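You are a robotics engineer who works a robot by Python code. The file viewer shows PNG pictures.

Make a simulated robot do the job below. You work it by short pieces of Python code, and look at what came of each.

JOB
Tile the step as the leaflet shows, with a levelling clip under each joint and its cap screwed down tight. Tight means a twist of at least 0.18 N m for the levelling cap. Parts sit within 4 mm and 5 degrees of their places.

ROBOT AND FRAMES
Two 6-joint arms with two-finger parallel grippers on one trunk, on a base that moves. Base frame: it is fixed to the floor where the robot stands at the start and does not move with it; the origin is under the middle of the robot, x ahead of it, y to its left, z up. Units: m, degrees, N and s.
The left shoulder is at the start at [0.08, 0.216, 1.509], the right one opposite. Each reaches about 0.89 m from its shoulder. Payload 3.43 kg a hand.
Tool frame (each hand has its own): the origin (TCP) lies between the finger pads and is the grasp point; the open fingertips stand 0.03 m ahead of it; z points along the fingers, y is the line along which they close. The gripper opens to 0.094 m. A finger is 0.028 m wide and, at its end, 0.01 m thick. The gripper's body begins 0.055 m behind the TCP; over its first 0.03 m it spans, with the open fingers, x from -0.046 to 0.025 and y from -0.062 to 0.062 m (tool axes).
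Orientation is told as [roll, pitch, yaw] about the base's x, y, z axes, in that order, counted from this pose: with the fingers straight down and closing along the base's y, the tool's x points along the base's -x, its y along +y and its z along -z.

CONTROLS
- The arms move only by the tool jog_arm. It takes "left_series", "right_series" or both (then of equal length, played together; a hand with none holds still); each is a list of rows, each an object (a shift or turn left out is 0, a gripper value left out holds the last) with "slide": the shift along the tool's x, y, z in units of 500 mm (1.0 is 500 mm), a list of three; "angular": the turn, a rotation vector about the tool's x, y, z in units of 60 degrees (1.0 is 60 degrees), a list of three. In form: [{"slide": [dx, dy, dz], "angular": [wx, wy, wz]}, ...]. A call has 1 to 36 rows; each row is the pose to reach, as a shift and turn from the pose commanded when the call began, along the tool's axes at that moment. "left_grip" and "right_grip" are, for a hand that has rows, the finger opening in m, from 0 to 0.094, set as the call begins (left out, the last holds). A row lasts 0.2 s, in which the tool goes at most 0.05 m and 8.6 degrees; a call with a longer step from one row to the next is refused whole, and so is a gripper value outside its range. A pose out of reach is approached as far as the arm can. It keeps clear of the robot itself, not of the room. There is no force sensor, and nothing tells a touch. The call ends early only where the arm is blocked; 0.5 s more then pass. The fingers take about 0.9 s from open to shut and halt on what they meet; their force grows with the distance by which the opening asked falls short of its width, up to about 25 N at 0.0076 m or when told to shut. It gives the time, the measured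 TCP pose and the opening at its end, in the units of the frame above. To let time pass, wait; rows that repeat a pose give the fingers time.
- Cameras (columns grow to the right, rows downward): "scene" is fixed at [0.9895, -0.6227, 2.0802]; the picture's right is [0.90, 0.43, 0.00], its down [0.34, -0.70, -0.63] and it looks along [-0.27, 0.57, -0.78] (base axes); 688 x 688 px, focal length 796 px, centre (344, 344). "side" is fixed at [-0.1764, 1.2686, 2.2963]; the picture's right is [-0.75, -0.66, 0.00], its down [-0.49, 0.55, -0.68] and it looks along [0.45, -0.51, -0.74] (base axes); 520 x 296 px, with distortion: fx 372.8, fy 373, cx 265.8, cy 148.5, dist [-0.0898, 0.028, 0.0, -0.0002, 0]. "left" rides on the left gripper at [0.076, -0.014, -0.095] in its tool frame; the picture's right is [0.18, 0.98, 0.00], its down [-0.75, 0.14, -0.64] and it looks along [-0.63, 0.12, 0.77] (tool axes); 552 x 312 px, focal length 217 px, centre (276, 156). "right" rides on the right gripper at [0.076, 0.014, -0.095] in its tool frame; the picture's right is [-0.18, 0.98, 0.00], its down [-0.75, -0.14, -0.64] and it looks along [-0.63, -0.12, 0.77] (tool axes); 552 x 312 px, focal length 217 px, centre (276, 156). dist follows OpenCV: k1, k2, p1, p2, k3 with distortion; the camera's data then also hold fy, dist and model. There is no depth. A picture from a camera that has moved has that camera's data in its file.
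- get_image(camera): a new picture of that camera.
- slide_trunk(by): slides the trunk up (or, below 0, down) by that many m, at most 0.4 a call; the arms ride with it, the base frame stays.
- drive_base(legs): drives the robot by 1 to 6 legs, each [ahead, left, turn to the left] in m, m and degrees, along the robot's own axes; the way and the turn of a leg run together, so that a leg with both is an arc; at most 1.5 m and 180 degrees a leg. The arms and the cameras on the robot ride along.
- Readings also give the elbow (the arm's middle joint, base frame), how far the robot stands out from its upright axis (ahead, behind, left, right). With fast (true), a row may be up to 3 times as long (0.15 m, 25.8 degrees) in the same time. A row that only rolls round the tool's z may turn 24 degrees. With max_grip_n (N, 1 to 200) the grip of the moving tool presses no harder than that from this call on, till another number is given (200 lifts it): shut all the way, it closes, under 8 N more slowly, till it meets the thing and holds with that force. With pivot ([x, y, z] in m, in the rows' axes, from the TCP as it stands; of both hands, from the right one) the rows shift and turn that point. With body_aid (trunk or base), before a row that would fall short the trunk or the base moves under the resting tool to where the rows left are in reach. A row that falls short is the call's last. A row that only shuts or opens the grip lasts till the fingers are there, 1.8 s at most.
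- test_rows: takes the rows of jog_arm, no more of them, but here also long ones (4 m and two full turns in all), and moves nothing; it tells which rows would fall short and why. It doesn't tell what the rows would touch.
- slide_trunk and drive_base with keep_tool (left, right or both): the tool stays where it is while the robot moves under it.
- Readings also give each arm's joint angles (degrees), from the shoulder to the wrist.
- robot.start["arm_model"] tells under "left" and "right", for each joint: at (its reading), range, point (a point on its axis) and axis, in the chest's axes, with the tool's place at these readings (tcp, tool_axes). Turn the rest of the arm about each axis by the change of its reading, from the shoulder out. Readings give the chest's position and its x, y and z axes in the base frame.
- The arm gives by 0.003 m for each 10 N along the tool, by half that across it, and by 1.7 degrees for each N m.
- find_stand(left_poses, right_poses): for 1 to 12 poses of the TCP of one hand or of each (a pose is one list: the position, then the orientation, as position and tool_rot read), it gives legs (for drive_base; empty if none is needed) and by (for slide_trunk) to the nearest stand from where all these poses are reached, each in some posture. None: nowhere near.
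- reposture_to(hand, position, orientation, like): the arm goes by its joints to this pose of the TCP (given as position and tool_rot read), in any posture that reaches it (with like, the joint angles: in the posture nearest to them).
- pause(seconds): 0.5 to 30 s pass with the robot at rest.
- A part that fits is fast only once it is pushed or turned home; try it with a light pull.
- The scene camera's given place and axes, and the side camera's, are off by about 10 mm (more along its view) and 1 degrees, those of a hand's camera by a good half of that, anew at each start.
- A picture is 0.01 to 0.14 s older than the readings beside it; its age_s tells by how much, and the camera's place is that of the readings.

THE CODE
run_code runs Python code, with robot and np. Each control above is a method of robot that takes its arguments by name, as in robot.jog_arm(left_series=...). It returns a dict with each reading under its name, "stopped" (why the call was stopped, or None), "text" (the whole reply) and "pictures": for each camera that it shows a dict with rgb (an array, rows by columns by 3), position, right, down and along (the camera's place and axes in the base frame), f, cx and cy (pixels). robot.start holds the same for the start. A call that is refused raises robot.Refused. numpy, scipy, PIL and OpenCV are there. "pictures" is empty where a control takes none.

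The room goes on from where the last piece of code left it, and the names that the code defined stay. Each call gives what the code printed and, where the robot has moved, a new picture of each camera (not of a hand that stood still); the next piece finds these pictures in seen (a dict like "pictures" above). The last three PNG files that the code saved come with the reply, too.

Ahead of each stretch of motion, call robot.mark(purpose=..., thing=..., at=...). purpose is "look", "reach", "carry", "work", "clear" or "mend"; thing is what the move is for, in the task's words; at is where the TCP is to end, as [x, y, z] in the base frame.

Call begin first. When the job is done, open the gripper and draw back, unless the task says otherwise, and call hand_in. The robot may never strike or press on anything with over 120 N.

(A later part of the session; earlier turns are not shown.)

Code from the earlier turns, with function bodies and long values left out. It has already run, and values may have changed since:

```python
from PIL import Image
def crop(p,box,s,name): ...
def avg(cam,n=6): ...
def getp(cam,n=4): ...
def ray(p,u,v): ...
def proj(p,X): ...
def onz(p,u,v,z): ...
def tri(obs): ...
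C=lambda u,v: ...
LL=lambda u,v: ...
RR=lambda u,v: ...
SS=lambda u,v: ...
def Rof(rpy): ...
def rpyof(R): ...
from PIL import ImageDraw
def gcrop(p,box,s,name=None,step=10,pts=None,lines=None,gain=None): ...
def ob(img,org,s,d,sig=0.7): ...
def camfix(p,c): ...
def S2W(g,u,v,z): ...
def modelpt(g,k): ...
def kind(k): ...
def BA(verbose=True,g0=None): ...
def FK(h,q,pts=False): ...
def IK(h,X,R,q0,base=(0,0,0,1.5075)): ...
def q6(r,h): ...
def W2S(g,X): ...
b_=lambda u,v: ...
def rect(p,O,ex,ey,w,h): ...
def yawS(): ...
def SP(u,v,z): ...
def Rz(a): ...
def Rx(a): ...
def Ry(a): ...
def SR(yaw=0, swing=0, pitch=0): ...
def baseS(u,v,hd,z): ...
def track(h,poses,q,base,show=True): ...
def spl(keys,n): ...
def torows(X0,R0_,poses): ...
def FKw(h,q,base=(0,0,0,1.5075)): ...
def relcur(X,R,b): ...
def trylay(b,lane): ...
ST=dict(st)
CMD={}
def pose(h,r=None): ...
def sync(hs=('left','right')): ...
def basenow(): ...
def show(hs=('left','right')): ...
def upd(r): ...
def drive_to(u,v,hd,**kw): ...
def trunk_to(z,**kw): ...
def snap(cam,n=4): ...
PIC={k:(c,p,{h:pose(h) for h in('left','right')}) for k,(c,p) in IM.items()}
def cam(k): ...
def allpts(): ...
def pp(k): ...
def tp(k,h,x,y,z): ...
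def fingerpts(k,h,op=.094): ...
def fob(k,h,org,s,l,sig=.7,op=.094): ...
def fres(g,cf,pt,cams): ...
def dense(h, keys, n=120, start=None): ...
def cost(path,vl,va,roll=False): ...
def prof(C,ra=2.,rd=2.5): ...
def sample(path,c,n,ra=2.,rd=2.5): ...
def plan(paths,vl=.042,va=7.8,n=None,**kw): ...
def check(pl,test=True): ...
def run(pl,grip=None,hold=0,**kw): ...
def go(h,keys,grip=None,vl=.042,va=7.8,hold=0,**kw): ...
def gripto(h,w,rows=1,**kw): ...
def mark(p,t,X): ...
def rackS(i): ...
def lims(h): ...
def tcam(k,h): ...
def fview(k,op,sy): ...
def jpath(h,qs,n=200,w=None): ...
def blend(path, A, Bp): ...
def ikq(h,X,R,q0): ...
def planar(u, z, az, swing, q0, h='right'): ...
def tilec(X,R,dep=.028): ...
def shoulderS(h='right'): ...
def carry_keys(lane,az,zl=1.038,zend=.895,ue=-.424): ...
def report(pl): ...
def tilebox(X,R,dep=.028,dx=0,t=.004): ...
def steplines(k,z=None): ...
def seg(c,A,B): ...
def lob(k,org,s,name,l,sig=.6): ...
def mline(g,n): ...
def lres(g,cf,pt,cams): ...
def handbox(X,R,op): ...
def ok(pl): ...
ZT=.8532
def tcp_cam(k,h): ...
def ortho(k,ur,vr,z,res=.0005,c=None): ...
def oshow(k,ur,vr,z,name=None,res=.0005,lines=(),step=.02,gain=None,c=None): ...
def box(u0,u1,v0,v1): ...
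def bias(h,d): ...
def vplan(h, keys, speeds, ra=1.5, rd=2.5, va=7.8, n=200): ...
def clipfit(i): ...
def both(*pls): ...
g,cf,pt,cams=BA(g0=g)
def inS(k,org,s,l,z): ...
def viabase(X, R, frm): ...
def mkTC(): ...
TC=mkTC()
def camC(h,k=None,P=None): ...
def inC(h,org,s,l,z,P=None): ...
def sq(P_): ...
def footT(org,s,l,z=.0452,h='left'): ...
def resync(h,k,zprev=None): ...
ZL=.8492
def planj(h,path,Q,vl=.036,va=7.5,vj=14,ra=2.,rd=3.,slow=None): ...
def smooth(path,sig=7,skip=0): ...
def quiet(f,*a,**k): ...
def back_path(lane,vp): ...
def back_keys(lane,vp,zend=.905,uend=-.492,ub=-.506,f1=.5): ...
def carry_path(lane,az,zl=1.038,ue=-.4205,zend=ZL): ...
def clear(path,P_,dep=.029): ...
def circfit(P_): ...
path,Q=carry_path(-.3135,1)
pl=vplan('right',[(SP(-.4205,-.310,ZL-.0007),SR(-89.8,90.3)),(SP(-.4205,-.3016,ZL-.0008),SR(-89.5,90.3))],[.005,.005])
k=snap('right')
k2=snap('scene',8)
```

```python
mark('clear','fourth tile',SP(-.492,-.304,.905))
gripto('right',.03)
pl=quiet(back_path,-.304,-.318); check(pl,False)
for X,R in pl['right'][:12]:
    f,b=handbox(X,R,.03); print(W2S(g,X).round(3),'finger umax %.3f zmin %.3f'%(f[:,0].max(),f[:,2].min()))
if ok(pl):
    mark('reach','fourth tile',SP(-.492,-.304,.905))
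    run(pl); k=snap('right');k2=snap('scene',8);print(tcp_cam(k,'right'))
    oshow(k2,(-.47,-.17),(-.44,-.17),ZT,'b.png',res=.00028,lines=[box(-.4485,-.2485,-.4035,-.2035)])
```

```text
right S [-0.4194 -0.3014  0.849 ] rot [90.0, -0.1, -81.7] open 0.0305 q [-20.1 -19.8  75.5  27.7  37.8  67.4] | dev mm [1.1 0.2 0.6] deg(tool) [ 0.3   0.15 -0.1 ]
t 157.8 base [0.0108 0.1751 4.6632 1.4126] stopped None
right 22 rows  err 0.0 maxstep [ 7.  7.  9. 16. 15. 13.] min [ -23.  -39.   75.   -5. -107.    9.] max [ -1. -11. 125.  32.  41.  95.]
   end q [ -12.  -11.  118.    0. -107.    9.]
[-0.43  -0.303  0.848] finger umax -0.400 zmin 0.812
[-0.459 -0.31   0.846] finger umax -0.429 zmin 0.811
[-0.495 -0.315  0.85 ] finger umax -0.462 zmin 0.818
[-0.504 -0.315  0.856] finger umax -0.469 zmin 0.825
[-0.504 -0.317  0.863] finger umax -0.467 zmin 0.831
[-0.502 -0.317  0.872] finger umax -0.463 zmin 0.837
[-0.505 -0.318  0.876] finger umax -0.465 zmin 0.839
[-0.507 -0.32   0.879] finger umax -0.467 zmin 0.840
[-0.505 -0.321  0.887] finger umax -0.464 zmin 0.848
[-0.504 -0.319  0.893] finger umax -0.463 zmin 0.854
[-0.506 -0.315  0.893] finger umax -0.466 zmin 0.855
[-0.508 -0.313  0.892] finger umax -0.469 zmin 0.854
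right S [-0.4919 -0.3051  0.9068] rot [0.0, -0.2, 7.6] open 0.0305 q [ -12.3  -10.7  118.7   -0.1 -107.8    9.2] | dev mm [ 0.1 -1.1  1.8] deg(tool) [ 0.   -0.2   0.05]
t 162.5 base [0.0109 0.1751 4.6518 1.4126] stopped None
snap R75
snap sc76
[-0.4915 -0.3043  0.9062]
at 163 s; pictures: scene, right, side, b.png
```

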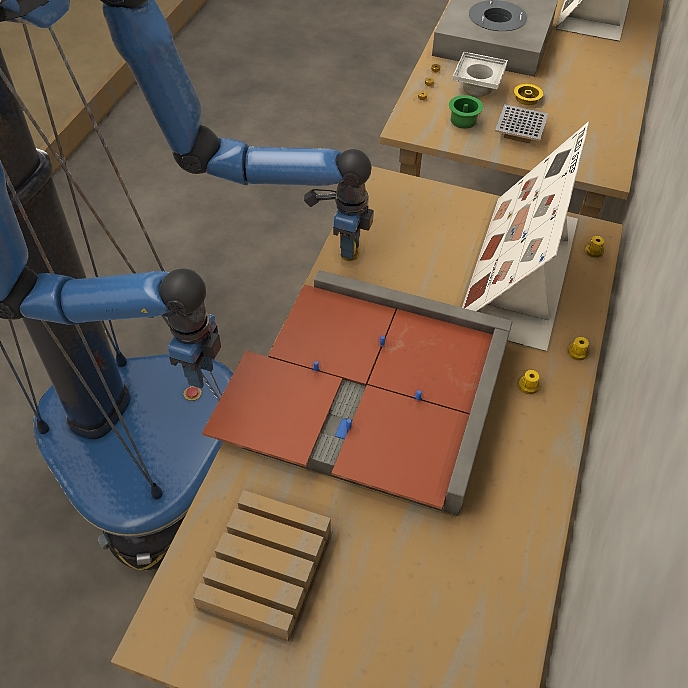

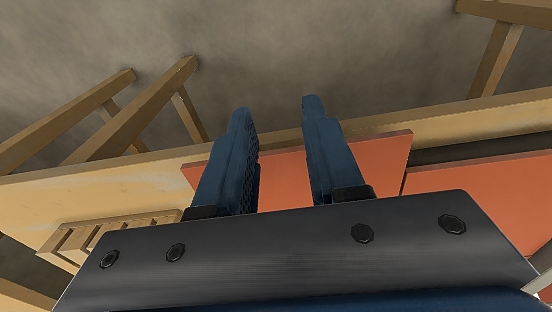

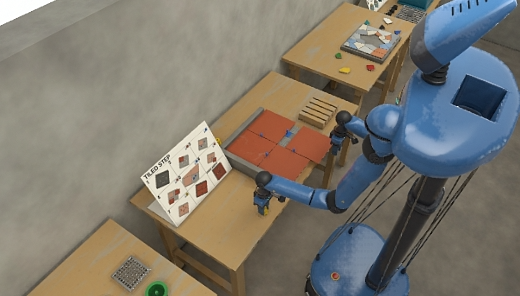

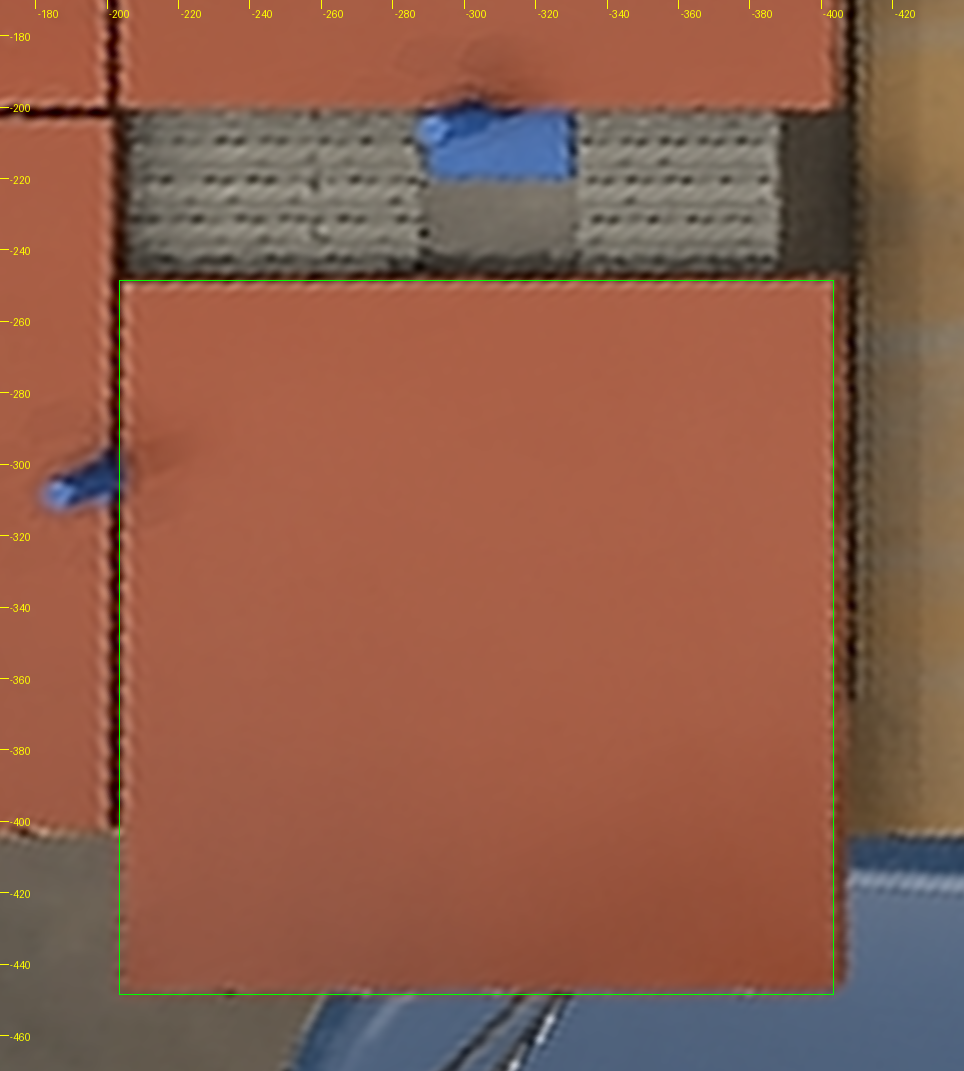

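```python
bias('right',(.3,-.4,1.))
v=-.3035
keys=[(SP(-.48,v,.876),SR()),(SP(-.467,v,.873),SR()),(SP(-.455,v,.873),SR()),(SP(-.43,v,.873),SR()),(SP(-.4148,v,.873),SR())]
pl=vplan('right',keys,[.011,.007,.007,.010,.006])
check(pl,False)
if ok(pl):
    mark('work','fourth tile',keys[-1][0])
    run(pl,{'right':.094}); k=snap('right');k2=snap('scene',8);print(tcp_cam(k,'right'))
    oshow(k2,(-.43,.04),(-.43,.04),ZT,'a.png',res=.0004,lines=[box(-.4025,0,-.4025,0)])
```

```text
right 14 rows  err 0.0 maxstep [0. 2. 2. 0. 2. 0.] min [ -12.  -11.  101.    0. -107.    7.] max [ -10.    1.  118.    0. -102.    9.]
   end q [ -10.    1.  101.    0. -102.    7.]
right S [-0.4157 -0.3038  0.8731] rot [0.1, 0.3, 7.7] open 0.0938 q [ -10.4    0.7  101.     0.  -102.     7.4] | dev mm [-0.9 -0.3  0.1] deg(tool) [-0.1   0.3  -0.05]
t 165.5 base [0.0095 0.1748 4.6518 1.4111] stopped None
snap R77
snap sc78
[-0.4163 -0.3044  0.8739]
at 166 s; pictures: scene, right, side, a.png
```

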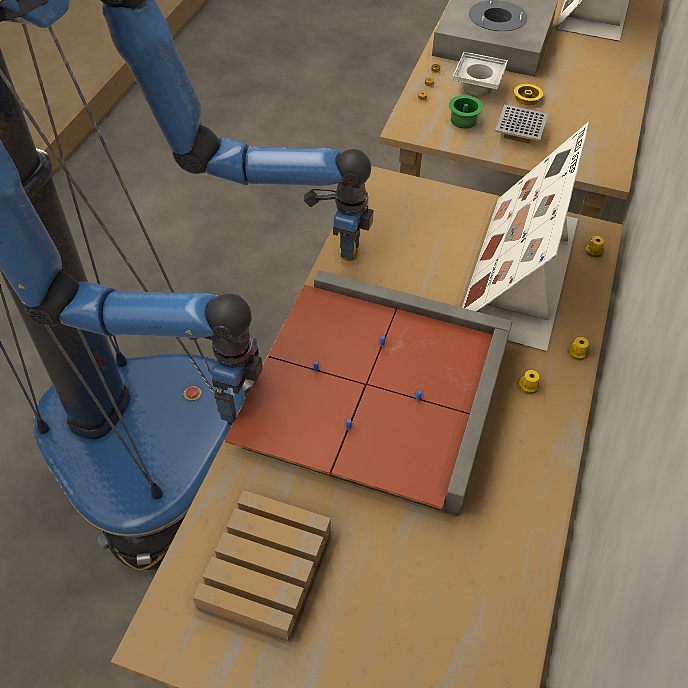

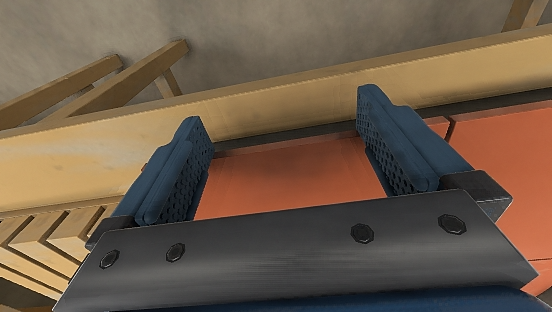

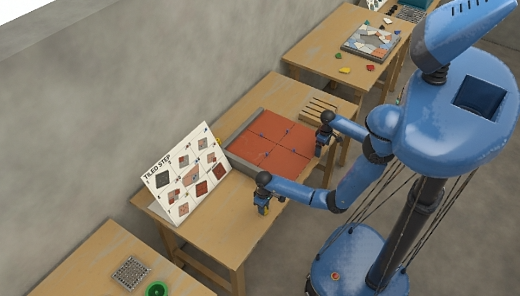

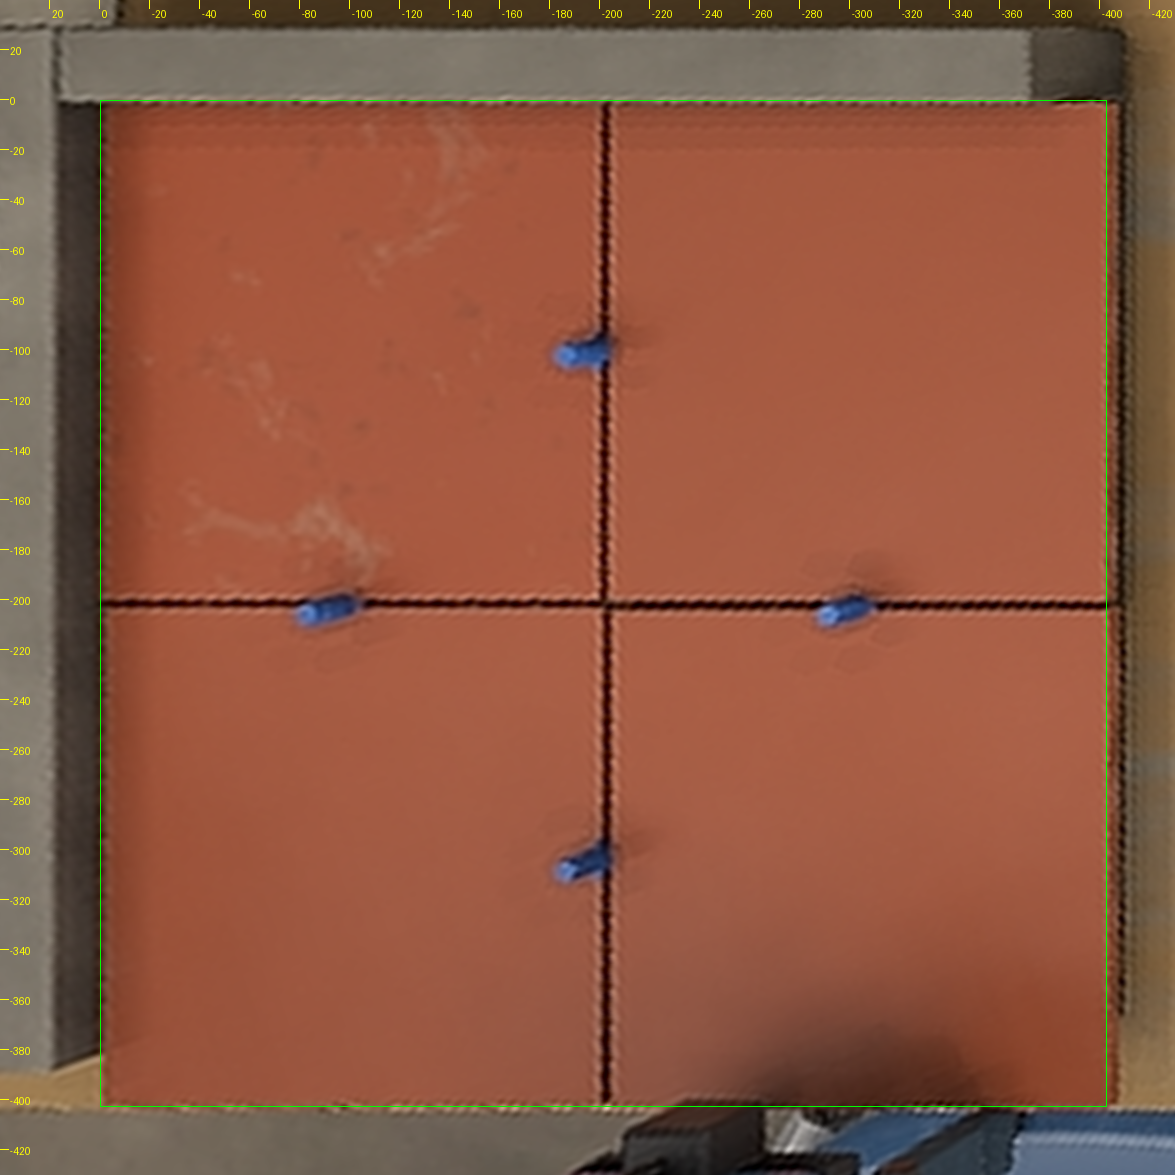

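```python
show()
ks=snap('scene');kd=snap('side');kl=snap('left');kr=snap('right')
Image.fromarray(PIC[ks][1]['rgb']).resize((1032,1032),Image.BICUBIC).save('a.png')
Image.fromarray(PIC[kd][1]['rgb']).resize((1040,592),Image.BICUBIC).save('b.png')
Image.fromarray(np.vstack([PIC[kl][1]['rgb'],PIC[kr][1]['rgb']])).resize((1104,1248),Image.BICUBIC).save('c.png')
print(ST['text'] if 'text' in ST else ST.keys())
print({k:W2S(g,v).round(4) for k,v in pt.items() if 'cap' in k})
```

```text
left S [-0.3561  0.1631  0.8404] rot [0.0, 0.3, 7.5] open 0.0253 q [ 14.9   7.3  87.2   0.  -94.8 -12.2] | dev mm [ 0.4 -0.2  0.2] deg(tool) [-0.    0.3   0.15]
right S [-0.4157 -0.3038  0.8731] rot [0.1, 0.3, 7.7] open 0.0938 q [ -10.4    0.7  101.     0.  -102.     7.4] | dev mm [-0.9 -0.3  0.1] deg(tool) [-0.1   0.3  -0.05]
t 165.5 base [0.0095 0.1748 4.6518 1.4111] stopped None
snap sc79
snap sd80
snap L81
snap R82
time_s: 165.5
left_position: [0.4511, 0.5306, 0.8404]
left_tool_rot: [0.0, 0.3, 7.5]
left_opening: 0.0253
left_joint angles: [14.9, 7.3, 0.0, 87.2, 0.0, -94.8, -12.2]
left_elbow: [0.152, 0.4229, 1.0587]
right_position: [0.4542, 0.0599, 0.8731]
right_tool_rot: [0.1, 0.3, 7.7]
right_opening: 0.0938
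right_joint angles: [-10.4, 0.7, 0.0, 101.0, 0.0, -102.0, 7.4]
right_elbow: [0.149, -0.0242, 1.0506]
right joints allow a turn about the tool's z of: [160.0, -180.0]
trunk travel left (down, up): [-0.743, 0.097]
robot x, y, heading: [0.0101, 0.1746, 4.7]
stands out: [0.515, 0.382, 0.368, 0.36]
chest position: [0.0095, 0.1748, 1.4111]
chest axes: [[0.9967, 0.0811, 0.0003], [-0.0811, 0.9967, 0.0], [-0.0003, 0.0, 1.0]]
{'capA': array([-0.358 ,  0.1629,  0.8359]), 'capB': array([ 0.0921, -0.0632,  0.8359]), 'capC': array([0.1718, 0.0542, 0.8359]), 'capD': array([0.1632, 0.3617, 0.8359])}
at 166 s; pictures: a.png, b.png, c.png
```

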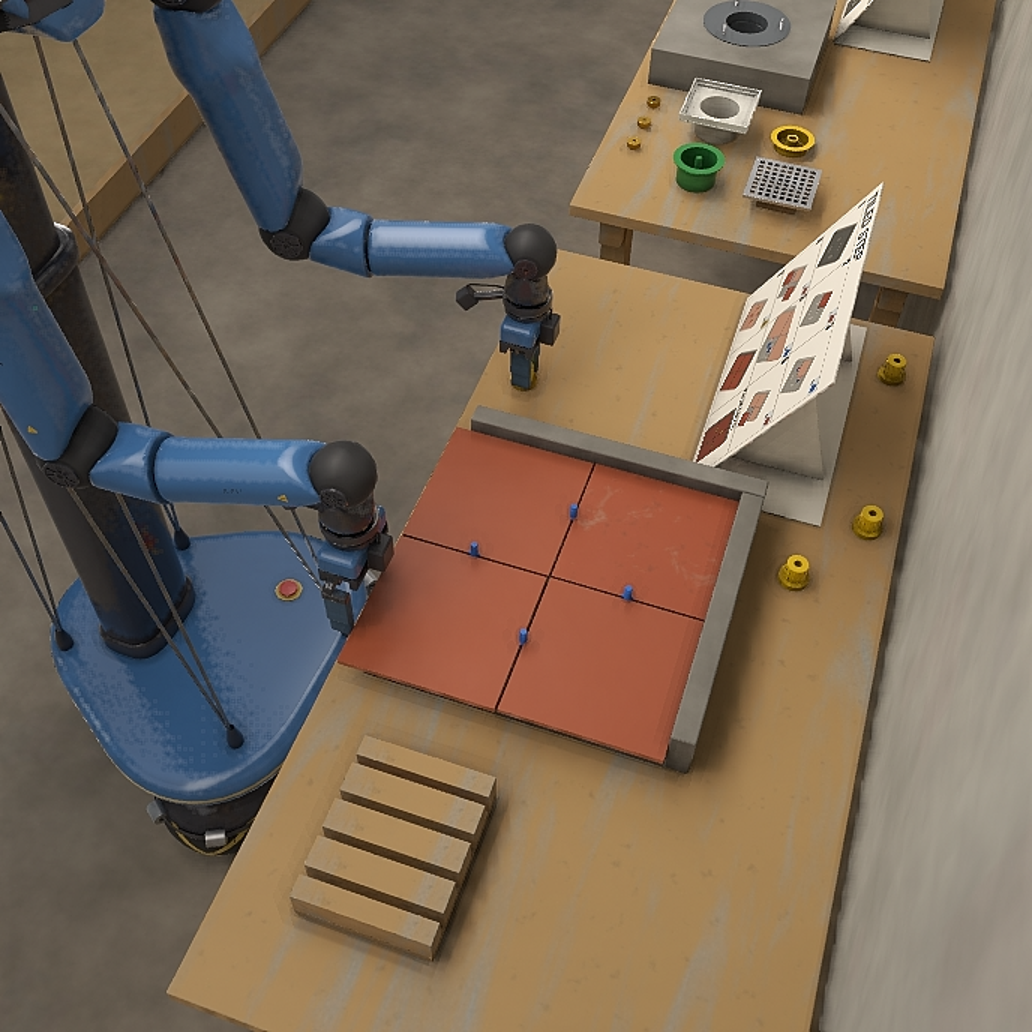

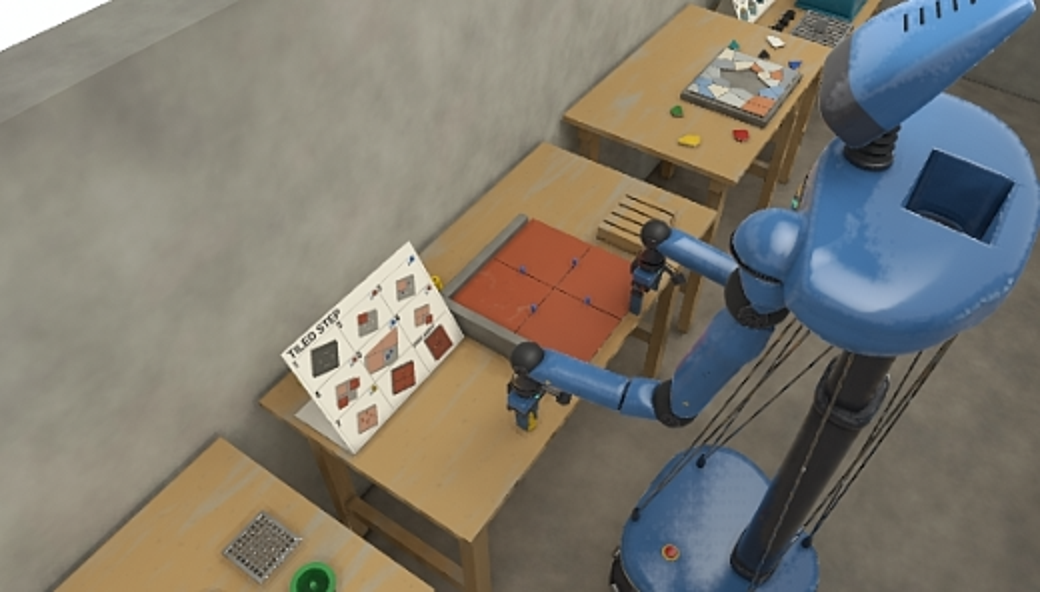

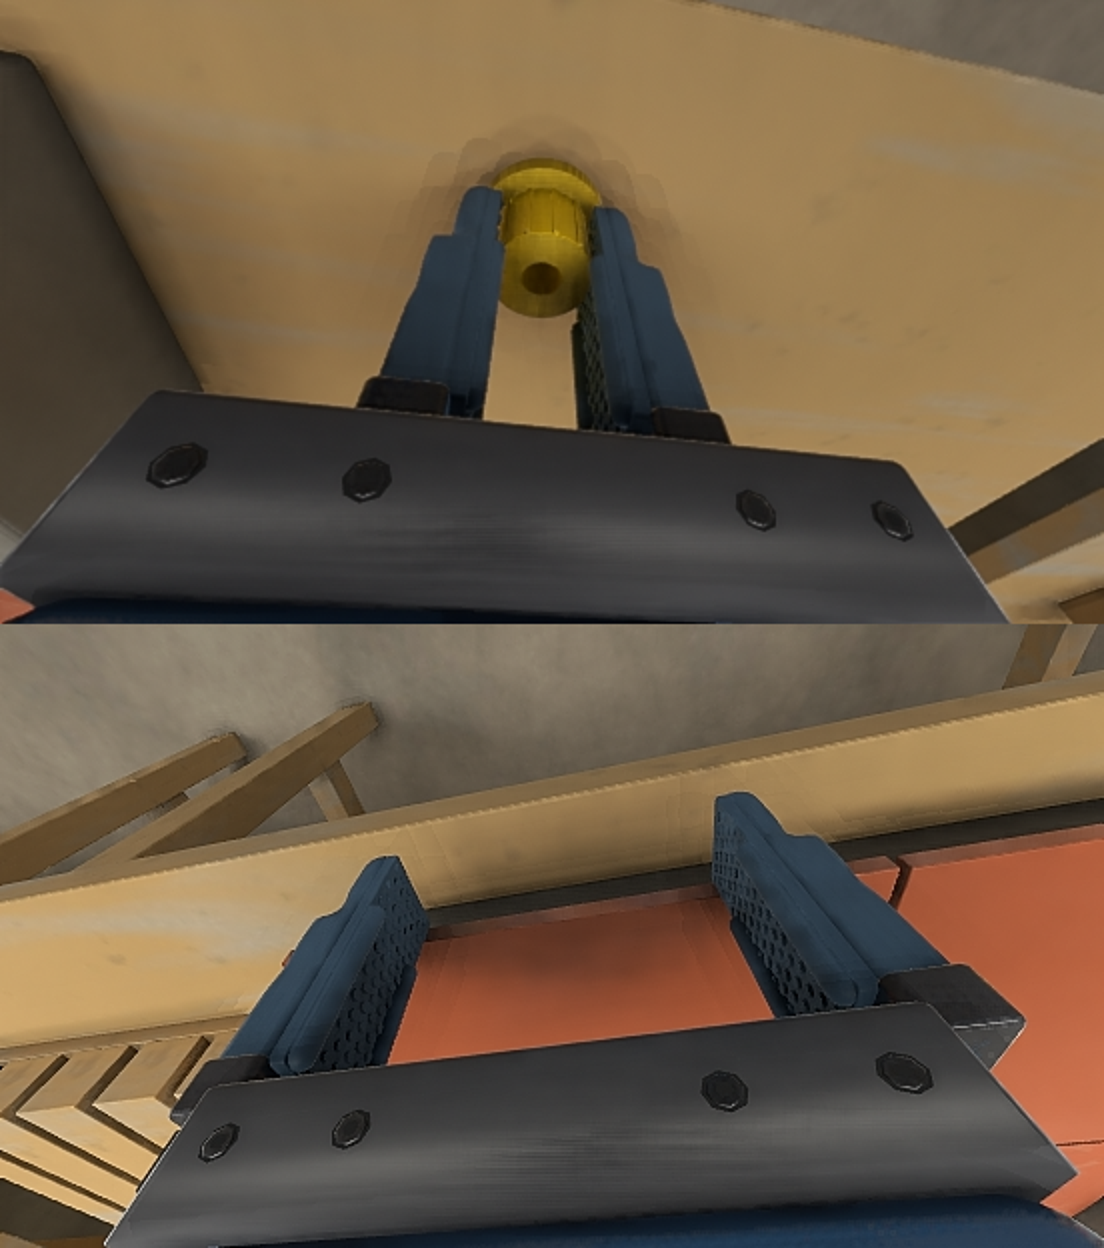

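```python
print(TC['left'])
def tray(h,u,v):
    c=TC[h]; d=c['along']+(u-c['cx'])/c['f']*c['right']+(v-c['cy'])/c['f']*c['down']; return c['position'],d/np.linalg.norm(d)
def tonz(h,u,v,z):
    o,d=tray(h,u,v); return o+d*(z-o[2])/d[2]
print(tonz('left',270.9,139.1,.0044), tonz('left',270.7,83.7,.038))
def circ(c,r,n=48,ax=None):
    a=np.linspace(0,2*np.pi,n+1); return np.array(c)+r*np.c_[np.cos(a),np.sin(a),0*a]
x0,y0,_=tonz('left',270.9,139.1,.0044)
ls=[proj(TC['left'],circ((x0,y0,z),r)) for z,r in((.0044,.014),(.0044,.0053),(.032,.02),(.038,.02),(.032,.014))]
kk=snap('left',12)
a=gcrop(PIC[kk][1],(215,65,330,175),9,gain=.7)
b=gcrop(PIC[kk][1],(215,65,330,175),9,gain=.7,lines=ls)
im=Image.new('RGB',(a.width*2,a.height)); im.paste(a,(0,0)); im.paste(b,(a.width,0)); im.save('a.png')
k2=snap('scene',12)
p=proj(cam(k2),SP(-.3565,.163,.83)); print(p)
gcrop(PIC[k2][1],(int(p[0])-35,int(p[1])-45,int(p[0])+35,int(p[1])+25),14,'b.png',gain=.7)
```

```text
{'position': array([ 0.0692, -0.0103, -0.0892]), 'right': array([ 0.1819,  0.9832, -0.014 ]), 'down': array([-0.7526,  0.1301, -0.6455]), 'along': array([-0.6329,  0.1279,  0.7636]), 'f': 216.7, 'cx': 276.0, 'cy': 156.0, 'age_s': 0.018, 'rgb': array([[[125, 123, 113],
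        [125, 123, 113],
        [125, 123, 113],
        ...,
        [157, 127,  83],
        [157, 127,  83],
        [157, 127,  84]],

       [[125, 123, 114],
        [126, 124, 114],
        [127, 125, 115],
        ...,
        [157, 127,  83],
        [157, 127,  83],
        [157, 127,  84]],

       [[121, 120, 111],
        [122, 120, 110],
        [122, 121, 111],
        ...,
        [157, 127,  84],
        [157, 127,  83],
        [158, 128,  84]],

       ...,

       [[129, 125, 111],
        [135, 130, 117],
        [137, 131, 118],
        ...,
        [138, 129, 116],
        [137, 129, 115],
        [136, 128, 115]],

       [[134, 129, 116],
        [133, 126, 113],
        [109,  99,  87],
        ...,
        [138, 130, 116],
        [137, 129, 116],
        [137, 129, 115]],

       [[133, 128, 115],
        [ 84,  75,  62],
        [ 65,  53,  42],
        ...,
        [138, 131, 118],
        [137, 130, 116],
        [137, 129, 116]]], dtype=uint8)}
[0.0027 0.0006 0.0044] [ 0.019  -0.0025  0.038 ]
snap L83
snap sc84
[350.1421 245.6966]
at 166 s; pictures: b.png
```

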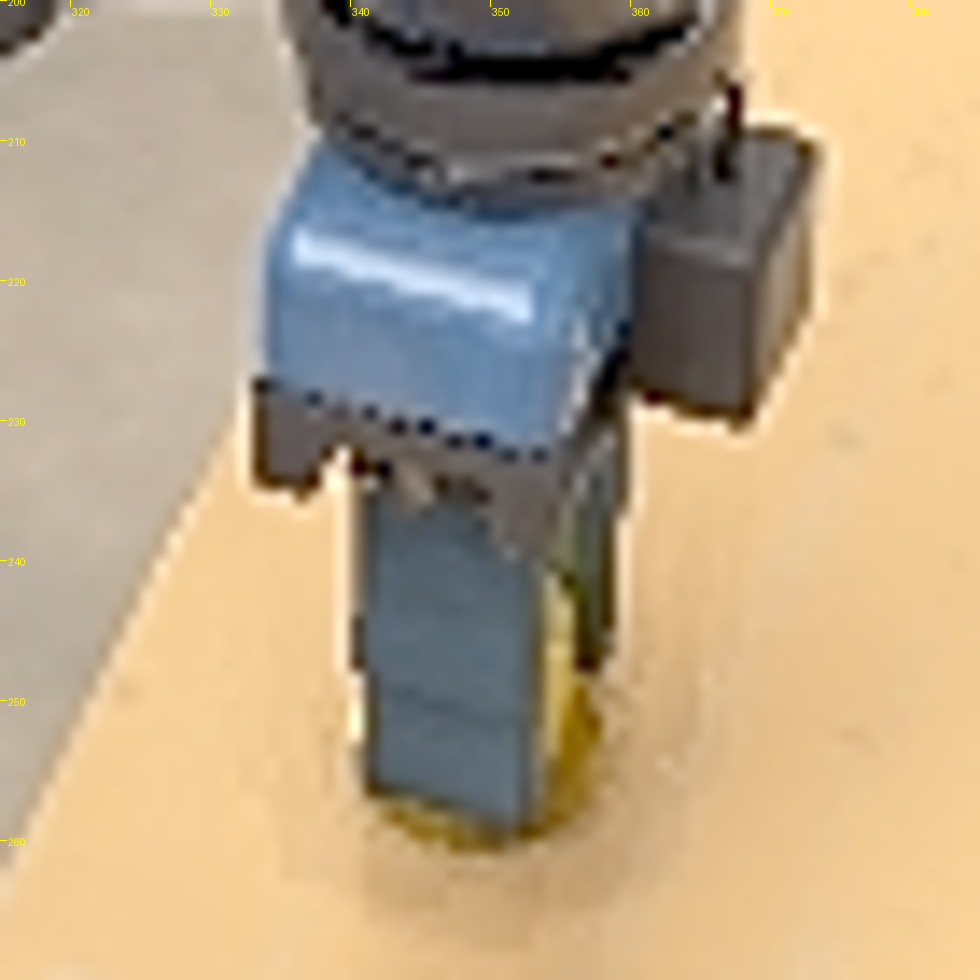

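```python
a=gcrop(PIC[kk][1],(225,70,320,170),7,gain=.7)
b=gcrop(PIC[kk][1],(225,70,320,170),7,gain=.7,lines=ls)
def hcat(ims,name):
    im=Image.new('RGB',(sum(i.width for i in ims),max(i.height for i in ims))); x=0
    for i in ims: im.paste(i,(x,0)); x+=i.width
    im.save(name)
hcat([a,b],'d.png'); print(cf)
```

```text
{'scene': array([ 0.0012,  0.0034, -0.0004, -0.006 ,  0.0032, -0.0198]), 'side': array([ 0.0011,  0.0016, -0.005 ,  0.002 ,  0.0162, -0.005 ]), 'left': array([ 0.0026,  0.0016,  0.0103, -0.0047,  0.0092,  0.0116]), 'right': array([-0.0025, -0.0001,  0.0064,  0.0017, -0.0063,  0.0073])}
at 166 s; pictures: d.png
```

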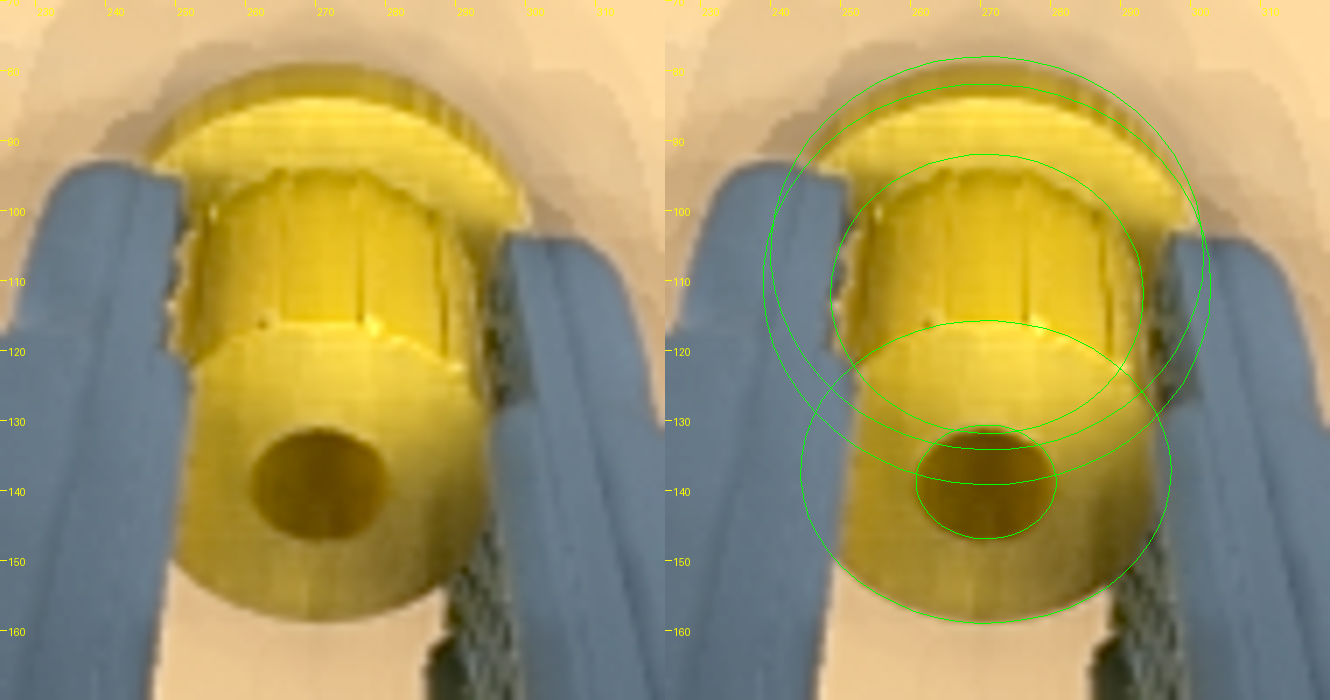

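```python
Ls=[k for k in PIC if k[0]=='L']; print(Ls)
for k in Ls: print(k,W2S(g,PIC[k][2]['left'][0]).round(3),np.round(rpyof(PIC[k][2]['left'][1]),0))
n=len(Ls); W=4; im=Image.new('RGB',(W*368,((n+W-1)//W)*208))
for i,k in enumerate(Ls):
    t=Image.fromarray(PIC[k][1]['rgb']).resize((368,208)); ImageDraw.Draw(t).text((4,4),k,fill=(255,255,0)); im.paste(t,((i%W)*368,(i//W)*208))
im.save('e.png')
```

```text
['L0', 'L1', 'L20', 'L24', 'L26', 'L27', 'L28', 'L30', 'L31', 'L33', 'L34', 'L35', 'L37', 'L55', 'L58', 'L59', 'L60', 'L61', 'L63', 'L64', 'L65', 'L67', 'L70', 'L81', 'L83']
L0 [-0.32   0.04   1.052] [0. 0. 0.]
L1 [-0.328  0.359  0.955] [0. 0. 5.]
L20 [-0.145  0.209  0.954] [ 0.  0. -0.]
L24 [-0.199  0.176  0.885] [0. 0. 1.]
L26 [-0.2    0.177  0.849] [ 0.  0. -1.]
L27 [-0.227 -0.103  0.898] [0. 0. 8.]
L28 [-0.217 -0.102  0.891] [0. 0. 8.]
L30 [-0.202 -0.101  0.89 ] [0. 0. 8.]
L31 [-0.259  0.305  0.885] [0. 0. 3.]
L33 [-0.26   0.308  0.849] [0. 0. 2.]
L34 [-0.1   -0.226  0.902] [0. 0. 8.]
L35 [-0.1   -0.203  0.891] [-0. -0.  8.]
L37 [-0.311  0.393  0.898] [  0.   0. -16.]
L55 [-0.312  0.397  0.899] [  0.  -0. -16.]
L58 [-0.31   0.393  0.849] [  0.   0. -16.]
L59 [-0.223 -0.303  0.899] [0. 0. 8.]
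L60 [-0.2   -0.305  0.892] [0. 0. 8.]
L61 [-0.206  0.403  0.886] [  0.   0. -21.]
L63 [-0.205  0.404  0.848] [  0.   0. -22.]
L64 [-0.304 -0.227  0.9  ] [0. 0. 8.]
L65 [-0.302 -0.203  0.89 ] [0. 0. 8.]
L67 [-0.358  0.163  0.897] [0. 0. 8.]
L70 [-0.356  0.163  0.84 ] [0. 0. 8.]
L81 [-0.356  0.163  0.84 ] [0. 0. 7.]
L83 [-0.356  0.163  0.84 ] [0. 0. 7.]
at 166 s; pictures: e.png
```

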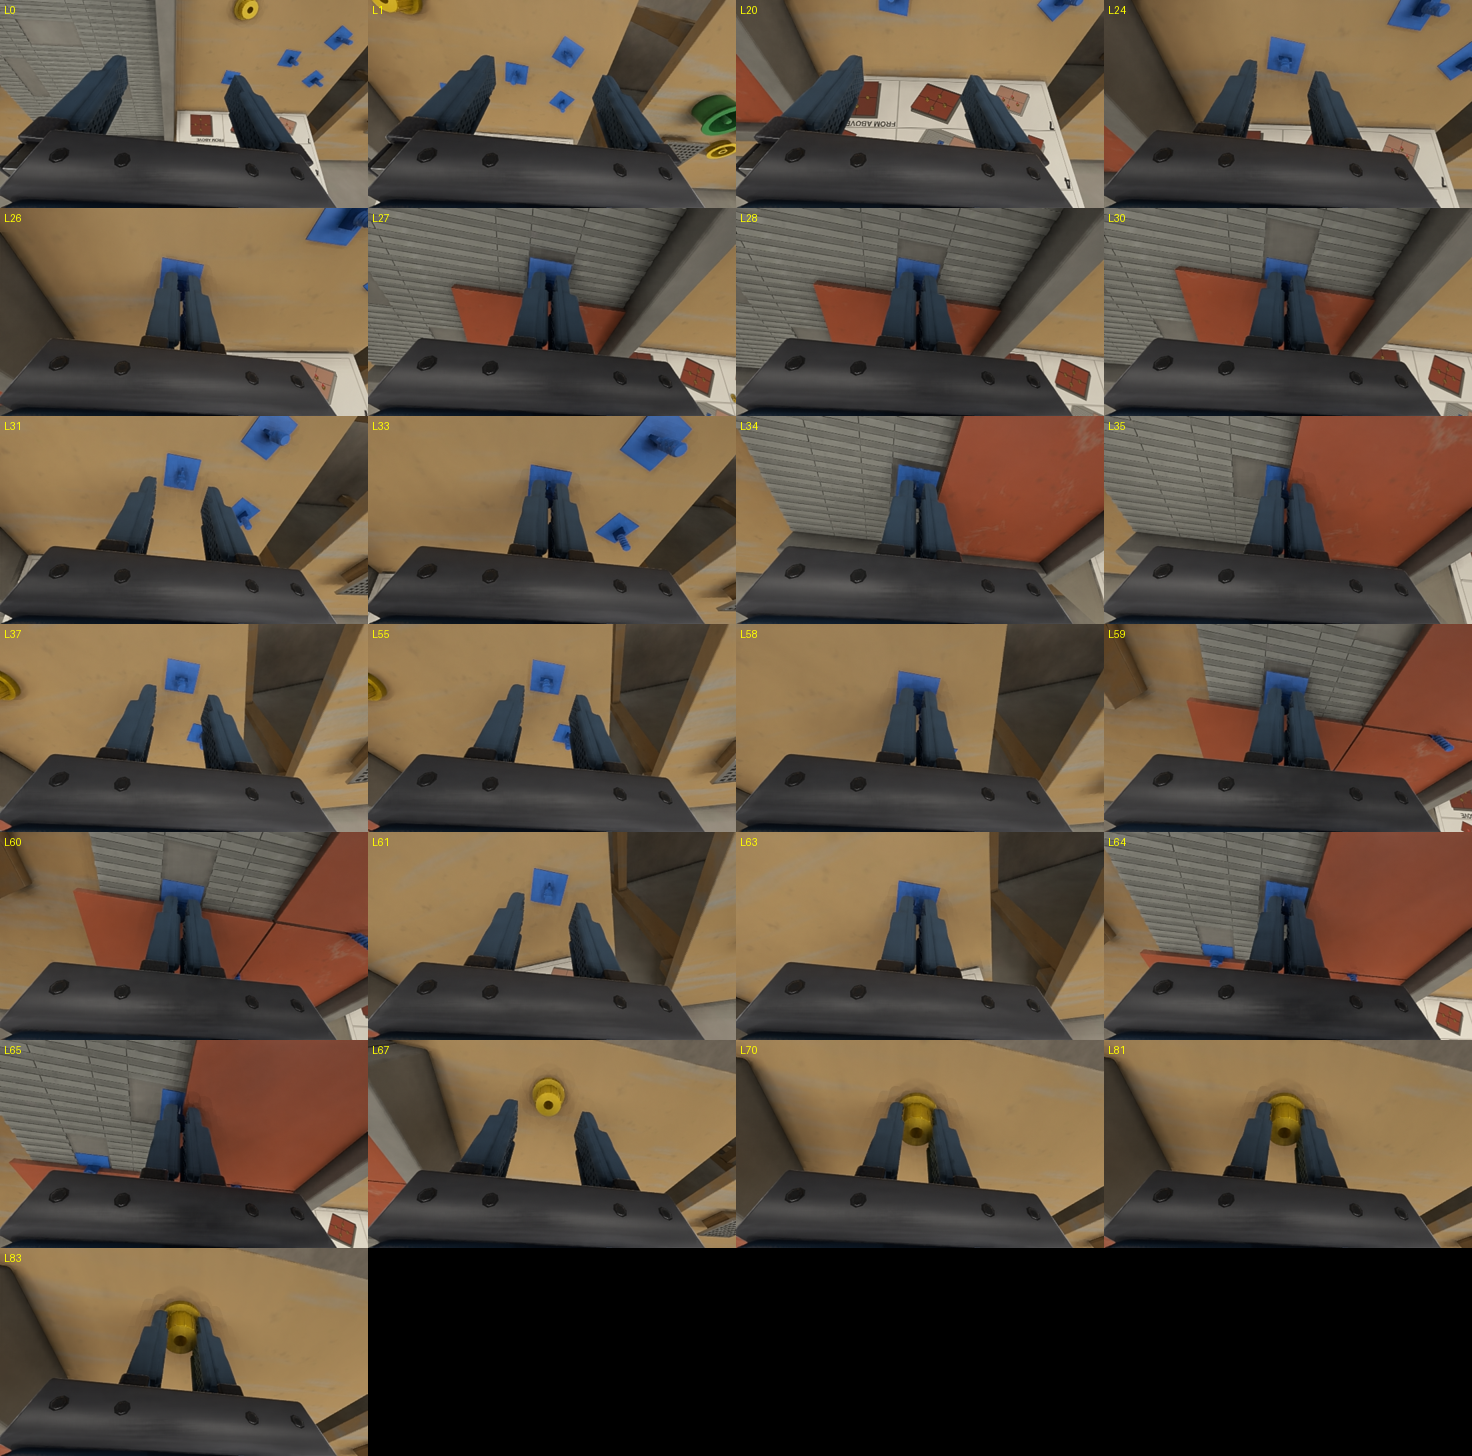

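```python
import cv2
def planeview(img,c,y,xr=(-.03,.03),zr=(-.05,.04),res=.0001):
    xs=np.arange(xr[0],xr[1],res);zs=np.arange(zr[0],zr[1],res)
    Xg,Zg=np.meshgrid(xs,zs); P_=np.stack([Xg,0*Xg+y,Zg],-1).reshape(-1,3)
    uv=proj(c,P_).reshape(len(zs),len(xs),2).astype(np.float32)-.5
    a=cv2.remap(img,uv[...,0],uv[...,1],cv2.INTER_CUBIC).astype(float)
    a=(np.clip(a/170,0,1)**.6*255).astype(np.uint8)
    im=Image.fromarray(a);d=ImageDraw.Draw(im)
    for x in(-.014,0,.014): d.line([((x-xr[0])/res,0),((x-xr[0])/res,im.height)],fill=(0,255,0))
    for z in(0,.03): d.line([(0,(z-zr[0])/res),(im.width,(z-zr[0])/res)],fill=(0,255,0))
    return im
img=PIC['L1'][1]['rgb']
hcat([planeview(img,TC['left'],.047),planeview(img,TC['left'],-.047)],'a.png')
gcrop(img,(20,60,480,250),3,'b.png',step=20,gain=.6)
```

```text
at 166 s; pictures: a.png, b.png
```

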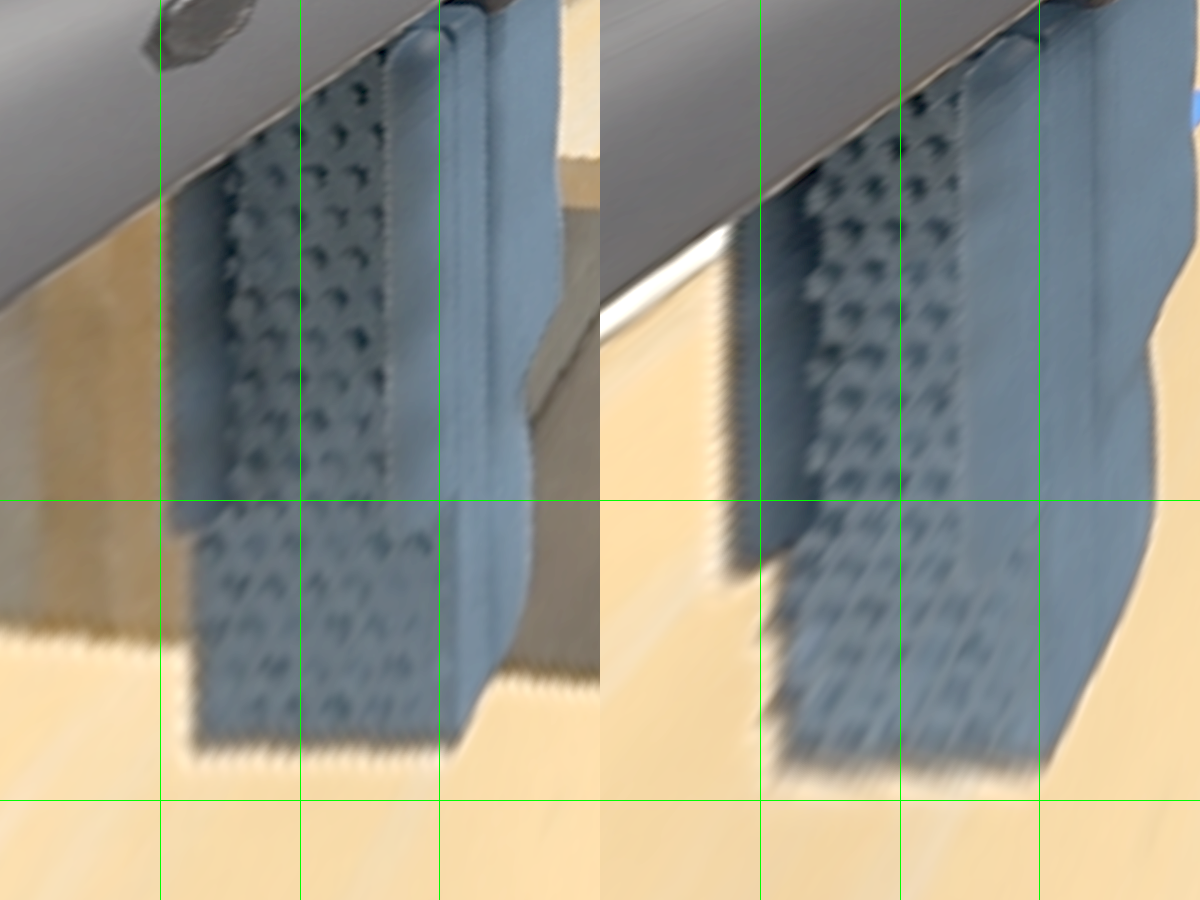

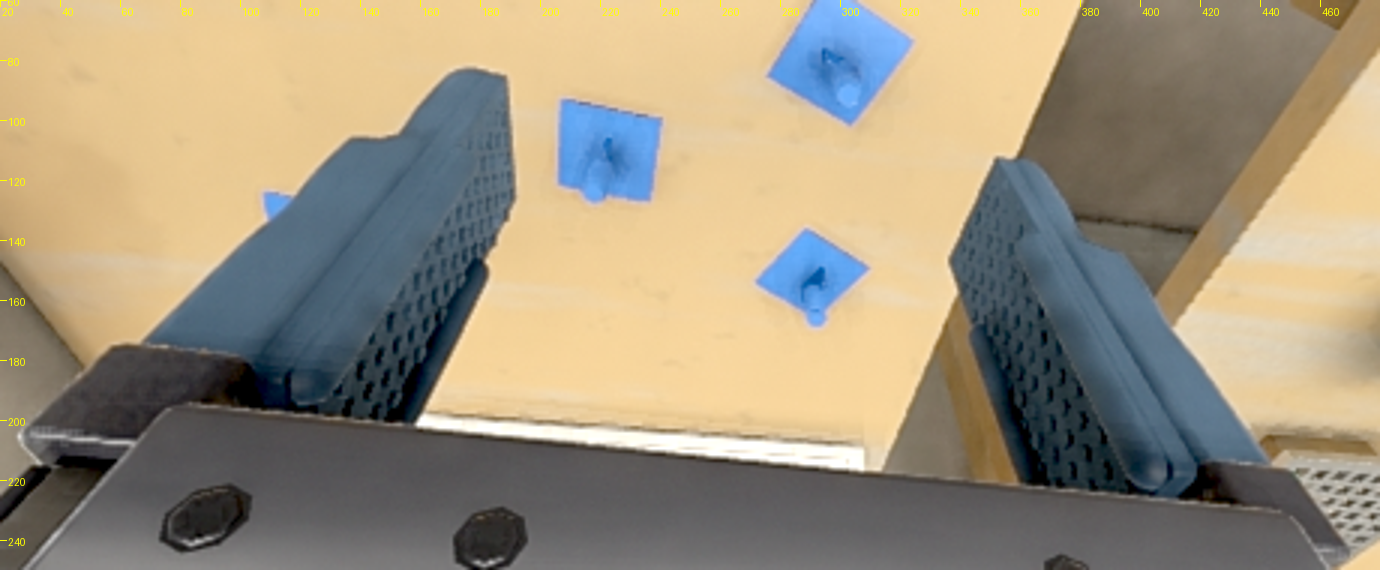

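```python
STEM={'L':np.array([-.2012,-.0998]),'F':np.array([-.1005,-.2013]),'R':np.array([-.2015,-.3045]),'N':np.array([-.302,-.2018])}
ZT=.853
def camside(yaw): return -np.array([np.cos(np.radians(yaw)),np.sin(np.radians(yaw))])
yA=128
hv=STEM['N']-.024*camside(yA)
X0=W2S(g,CMD['left'][0])
plL=vplan('left',[(SP(X0[0],X0[1],.862),SR(0)),(SP(X0[0]+.004,.11,.925),SR(25)),(SP(-.338,-.03,.948),SR(75)),(SP(*hv,.928),SR(yA))],[.03,.042,.042,.035])
XR=W2S(g,CMD['right'][0])
plR=vplan('right',[(SP(XR[0]-.012,XR[1],.876),SR(0)),(SP(XR[0]-.02,XR[1]-.02,.92),SR(0)),(SP(-.43,-.43,.98),SR(15))],[.012,.03,.035])
pl=both(plL,plR); check(pl,False); print(ok(pl)); print(lims('left'))
for X,R in pl['left']: print(W2S(g,X).round(3),end=' ')
```

```text
left 20 rows  err 0.0 maxstep [ 3.  2.  5.  0.  5. 10.] min [ -28.    7.   77.    0. -113.  -12.] max [ 15.  25. 103.   0. -96. 159.]
   end q [ -28.   25.   77.    0. -103.  159.]
right 20 rows  err 0.128 maxstep [5. 1. 5. 0. 4. 8.] min [ -11.   -2.  102.   -0. -114.  -28.] max [  10.    0.  121.    0. -102.    8.]
   end q [  10.   -0.  121.   -0. -114.  -28.]
right hand would fall short: row 6, 7, 8, 9, 10, 11, 12, 13, 14, 15, 16, 17, 18, 19, 20 (row 6: joint 5 at its end (1 is at the shoulder); short by 0.029 m and 3.0 degrees; the last pose is in reach with the trunk moved by 0.05 m; with body_aid the robot looks for a place from which the rows are in reach)
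False
[[-105.8  -64.8    3.2 -162.8 -113.8 -170.8]
 [ 105.8  122.8  145.8  162.8  113.8  170.8]]
[-0.356  0.163  0.85 ] [-0.356  0.161  0.876] [-0.355  0.147  0.9  ] [-0.354  0.127  0.917] [-0.352  0.107  0.926] [-0.351  0.089  0.932] [-0.349  0.069  0.937] [-0.347  0.048  0.941] [-0.344  0.026  0.944] [-0.342  0.004  0.947] [-0.339 -0.017  0.948] [-0.337 -0.038  0.948] [-0.334 -0.06   0.947] [-0.332 -0.081  0.946] [-0.329 -0.102  0.944] [-0.326 -0.124  0.941] [-0.323 -0.145  0.937] [-0.319 -0.166  0.932] [-0.317 -0.179  0.929] [-0.317 -0.183  0.928]
at 166 s; pictures: scene, side
```

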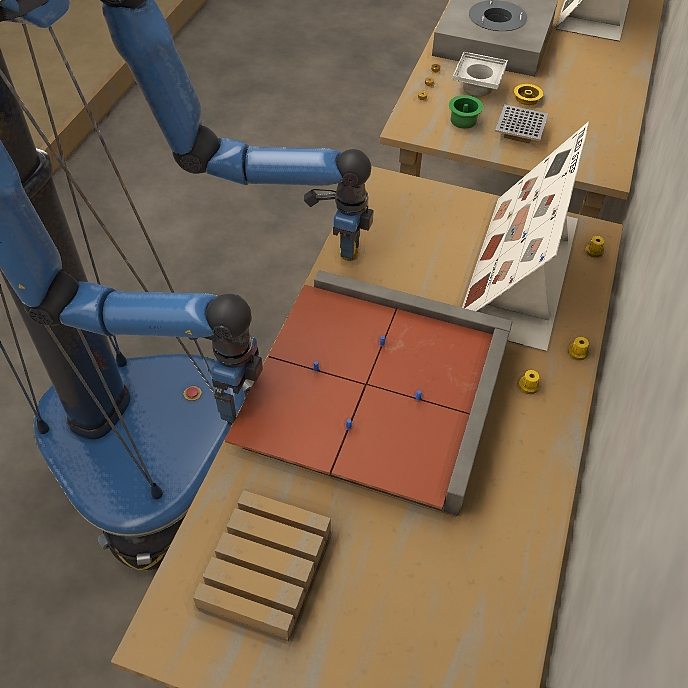

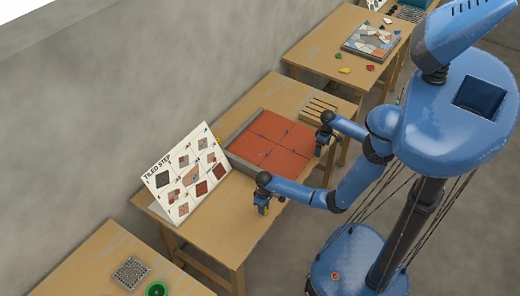

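```python
plL=vplan('left',[(SP(X0[0],X0[1],.860),SR(0)),(SP(X0[0]+.008,.115,.918),SR(22)),(SP(-.328,-.03,.938),SR(75)),(SP(*hv,.928),SR(yA))],[.03,.042,.042,.035])
plR=vplan('right',[(SP(XR[0]-.012,XR[1],.877),SR(0)),(SP(XR[0]-.016,XR[1]-.02,.915),SR(0,0,6)),(SP(-.405,-.45,.96),SR(5,0,25))],[.012,.03,.035])
pl=both(plL,plR); check(pl,False)
if ok(pl):
    mark('carry','levelling cap',pl['left'][-1][0]); run(pl)
    k1=snap('left',8); gcrop(PIC[k1][1],(130,0,410,190),4.5,'a.png',gain=.8)
```

```text
left 20 rows  err 0.0 maxstep [ 3.  2.  5.  0.  5. 10.] min [ -28.    7.   77.    0. -111.  -12.] max [ 15.  25. 100.   0. -96. 159.]
   end q [ -28.   25.   77.    0. -103.  159.]
right 20 rows  err 0.0 maxstep [6. 2. 7. 3. 3. 7.] min [ -11.   -8.  102.   -0. -104.  -23.] max [ 18.   0. 123.  11. -92.   8.]
   end q [ 18.  -6. 121.  11. -92. -23.]
left S [-0.317  -0.1824  0.9281] rot [0.2, 0.0, 135.6] open 0.0253 q [ -28.3   25.1   77.7    0.2 -102.8  159.3] | dev mm [-0.3  0.5  0.1] deg(tool) [-0.2  -0.    0.05]
right S [-0.4057 -0.4517  0.9607] rot [0.2, -24.9, 12.3] open 0.0938 q [ 18.2  -6.4 121.   10.8 -92.  -23.5] | dev mm [-0.7 -1.7  0.7] deg(tool) [-0.05  0.1   0.32]
t 169.8 base [0.0116 0.1744 4.6518 1.412 ] stopped None
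snap L85
at 170 s; pictures: scene, right, left, side, a.png
```

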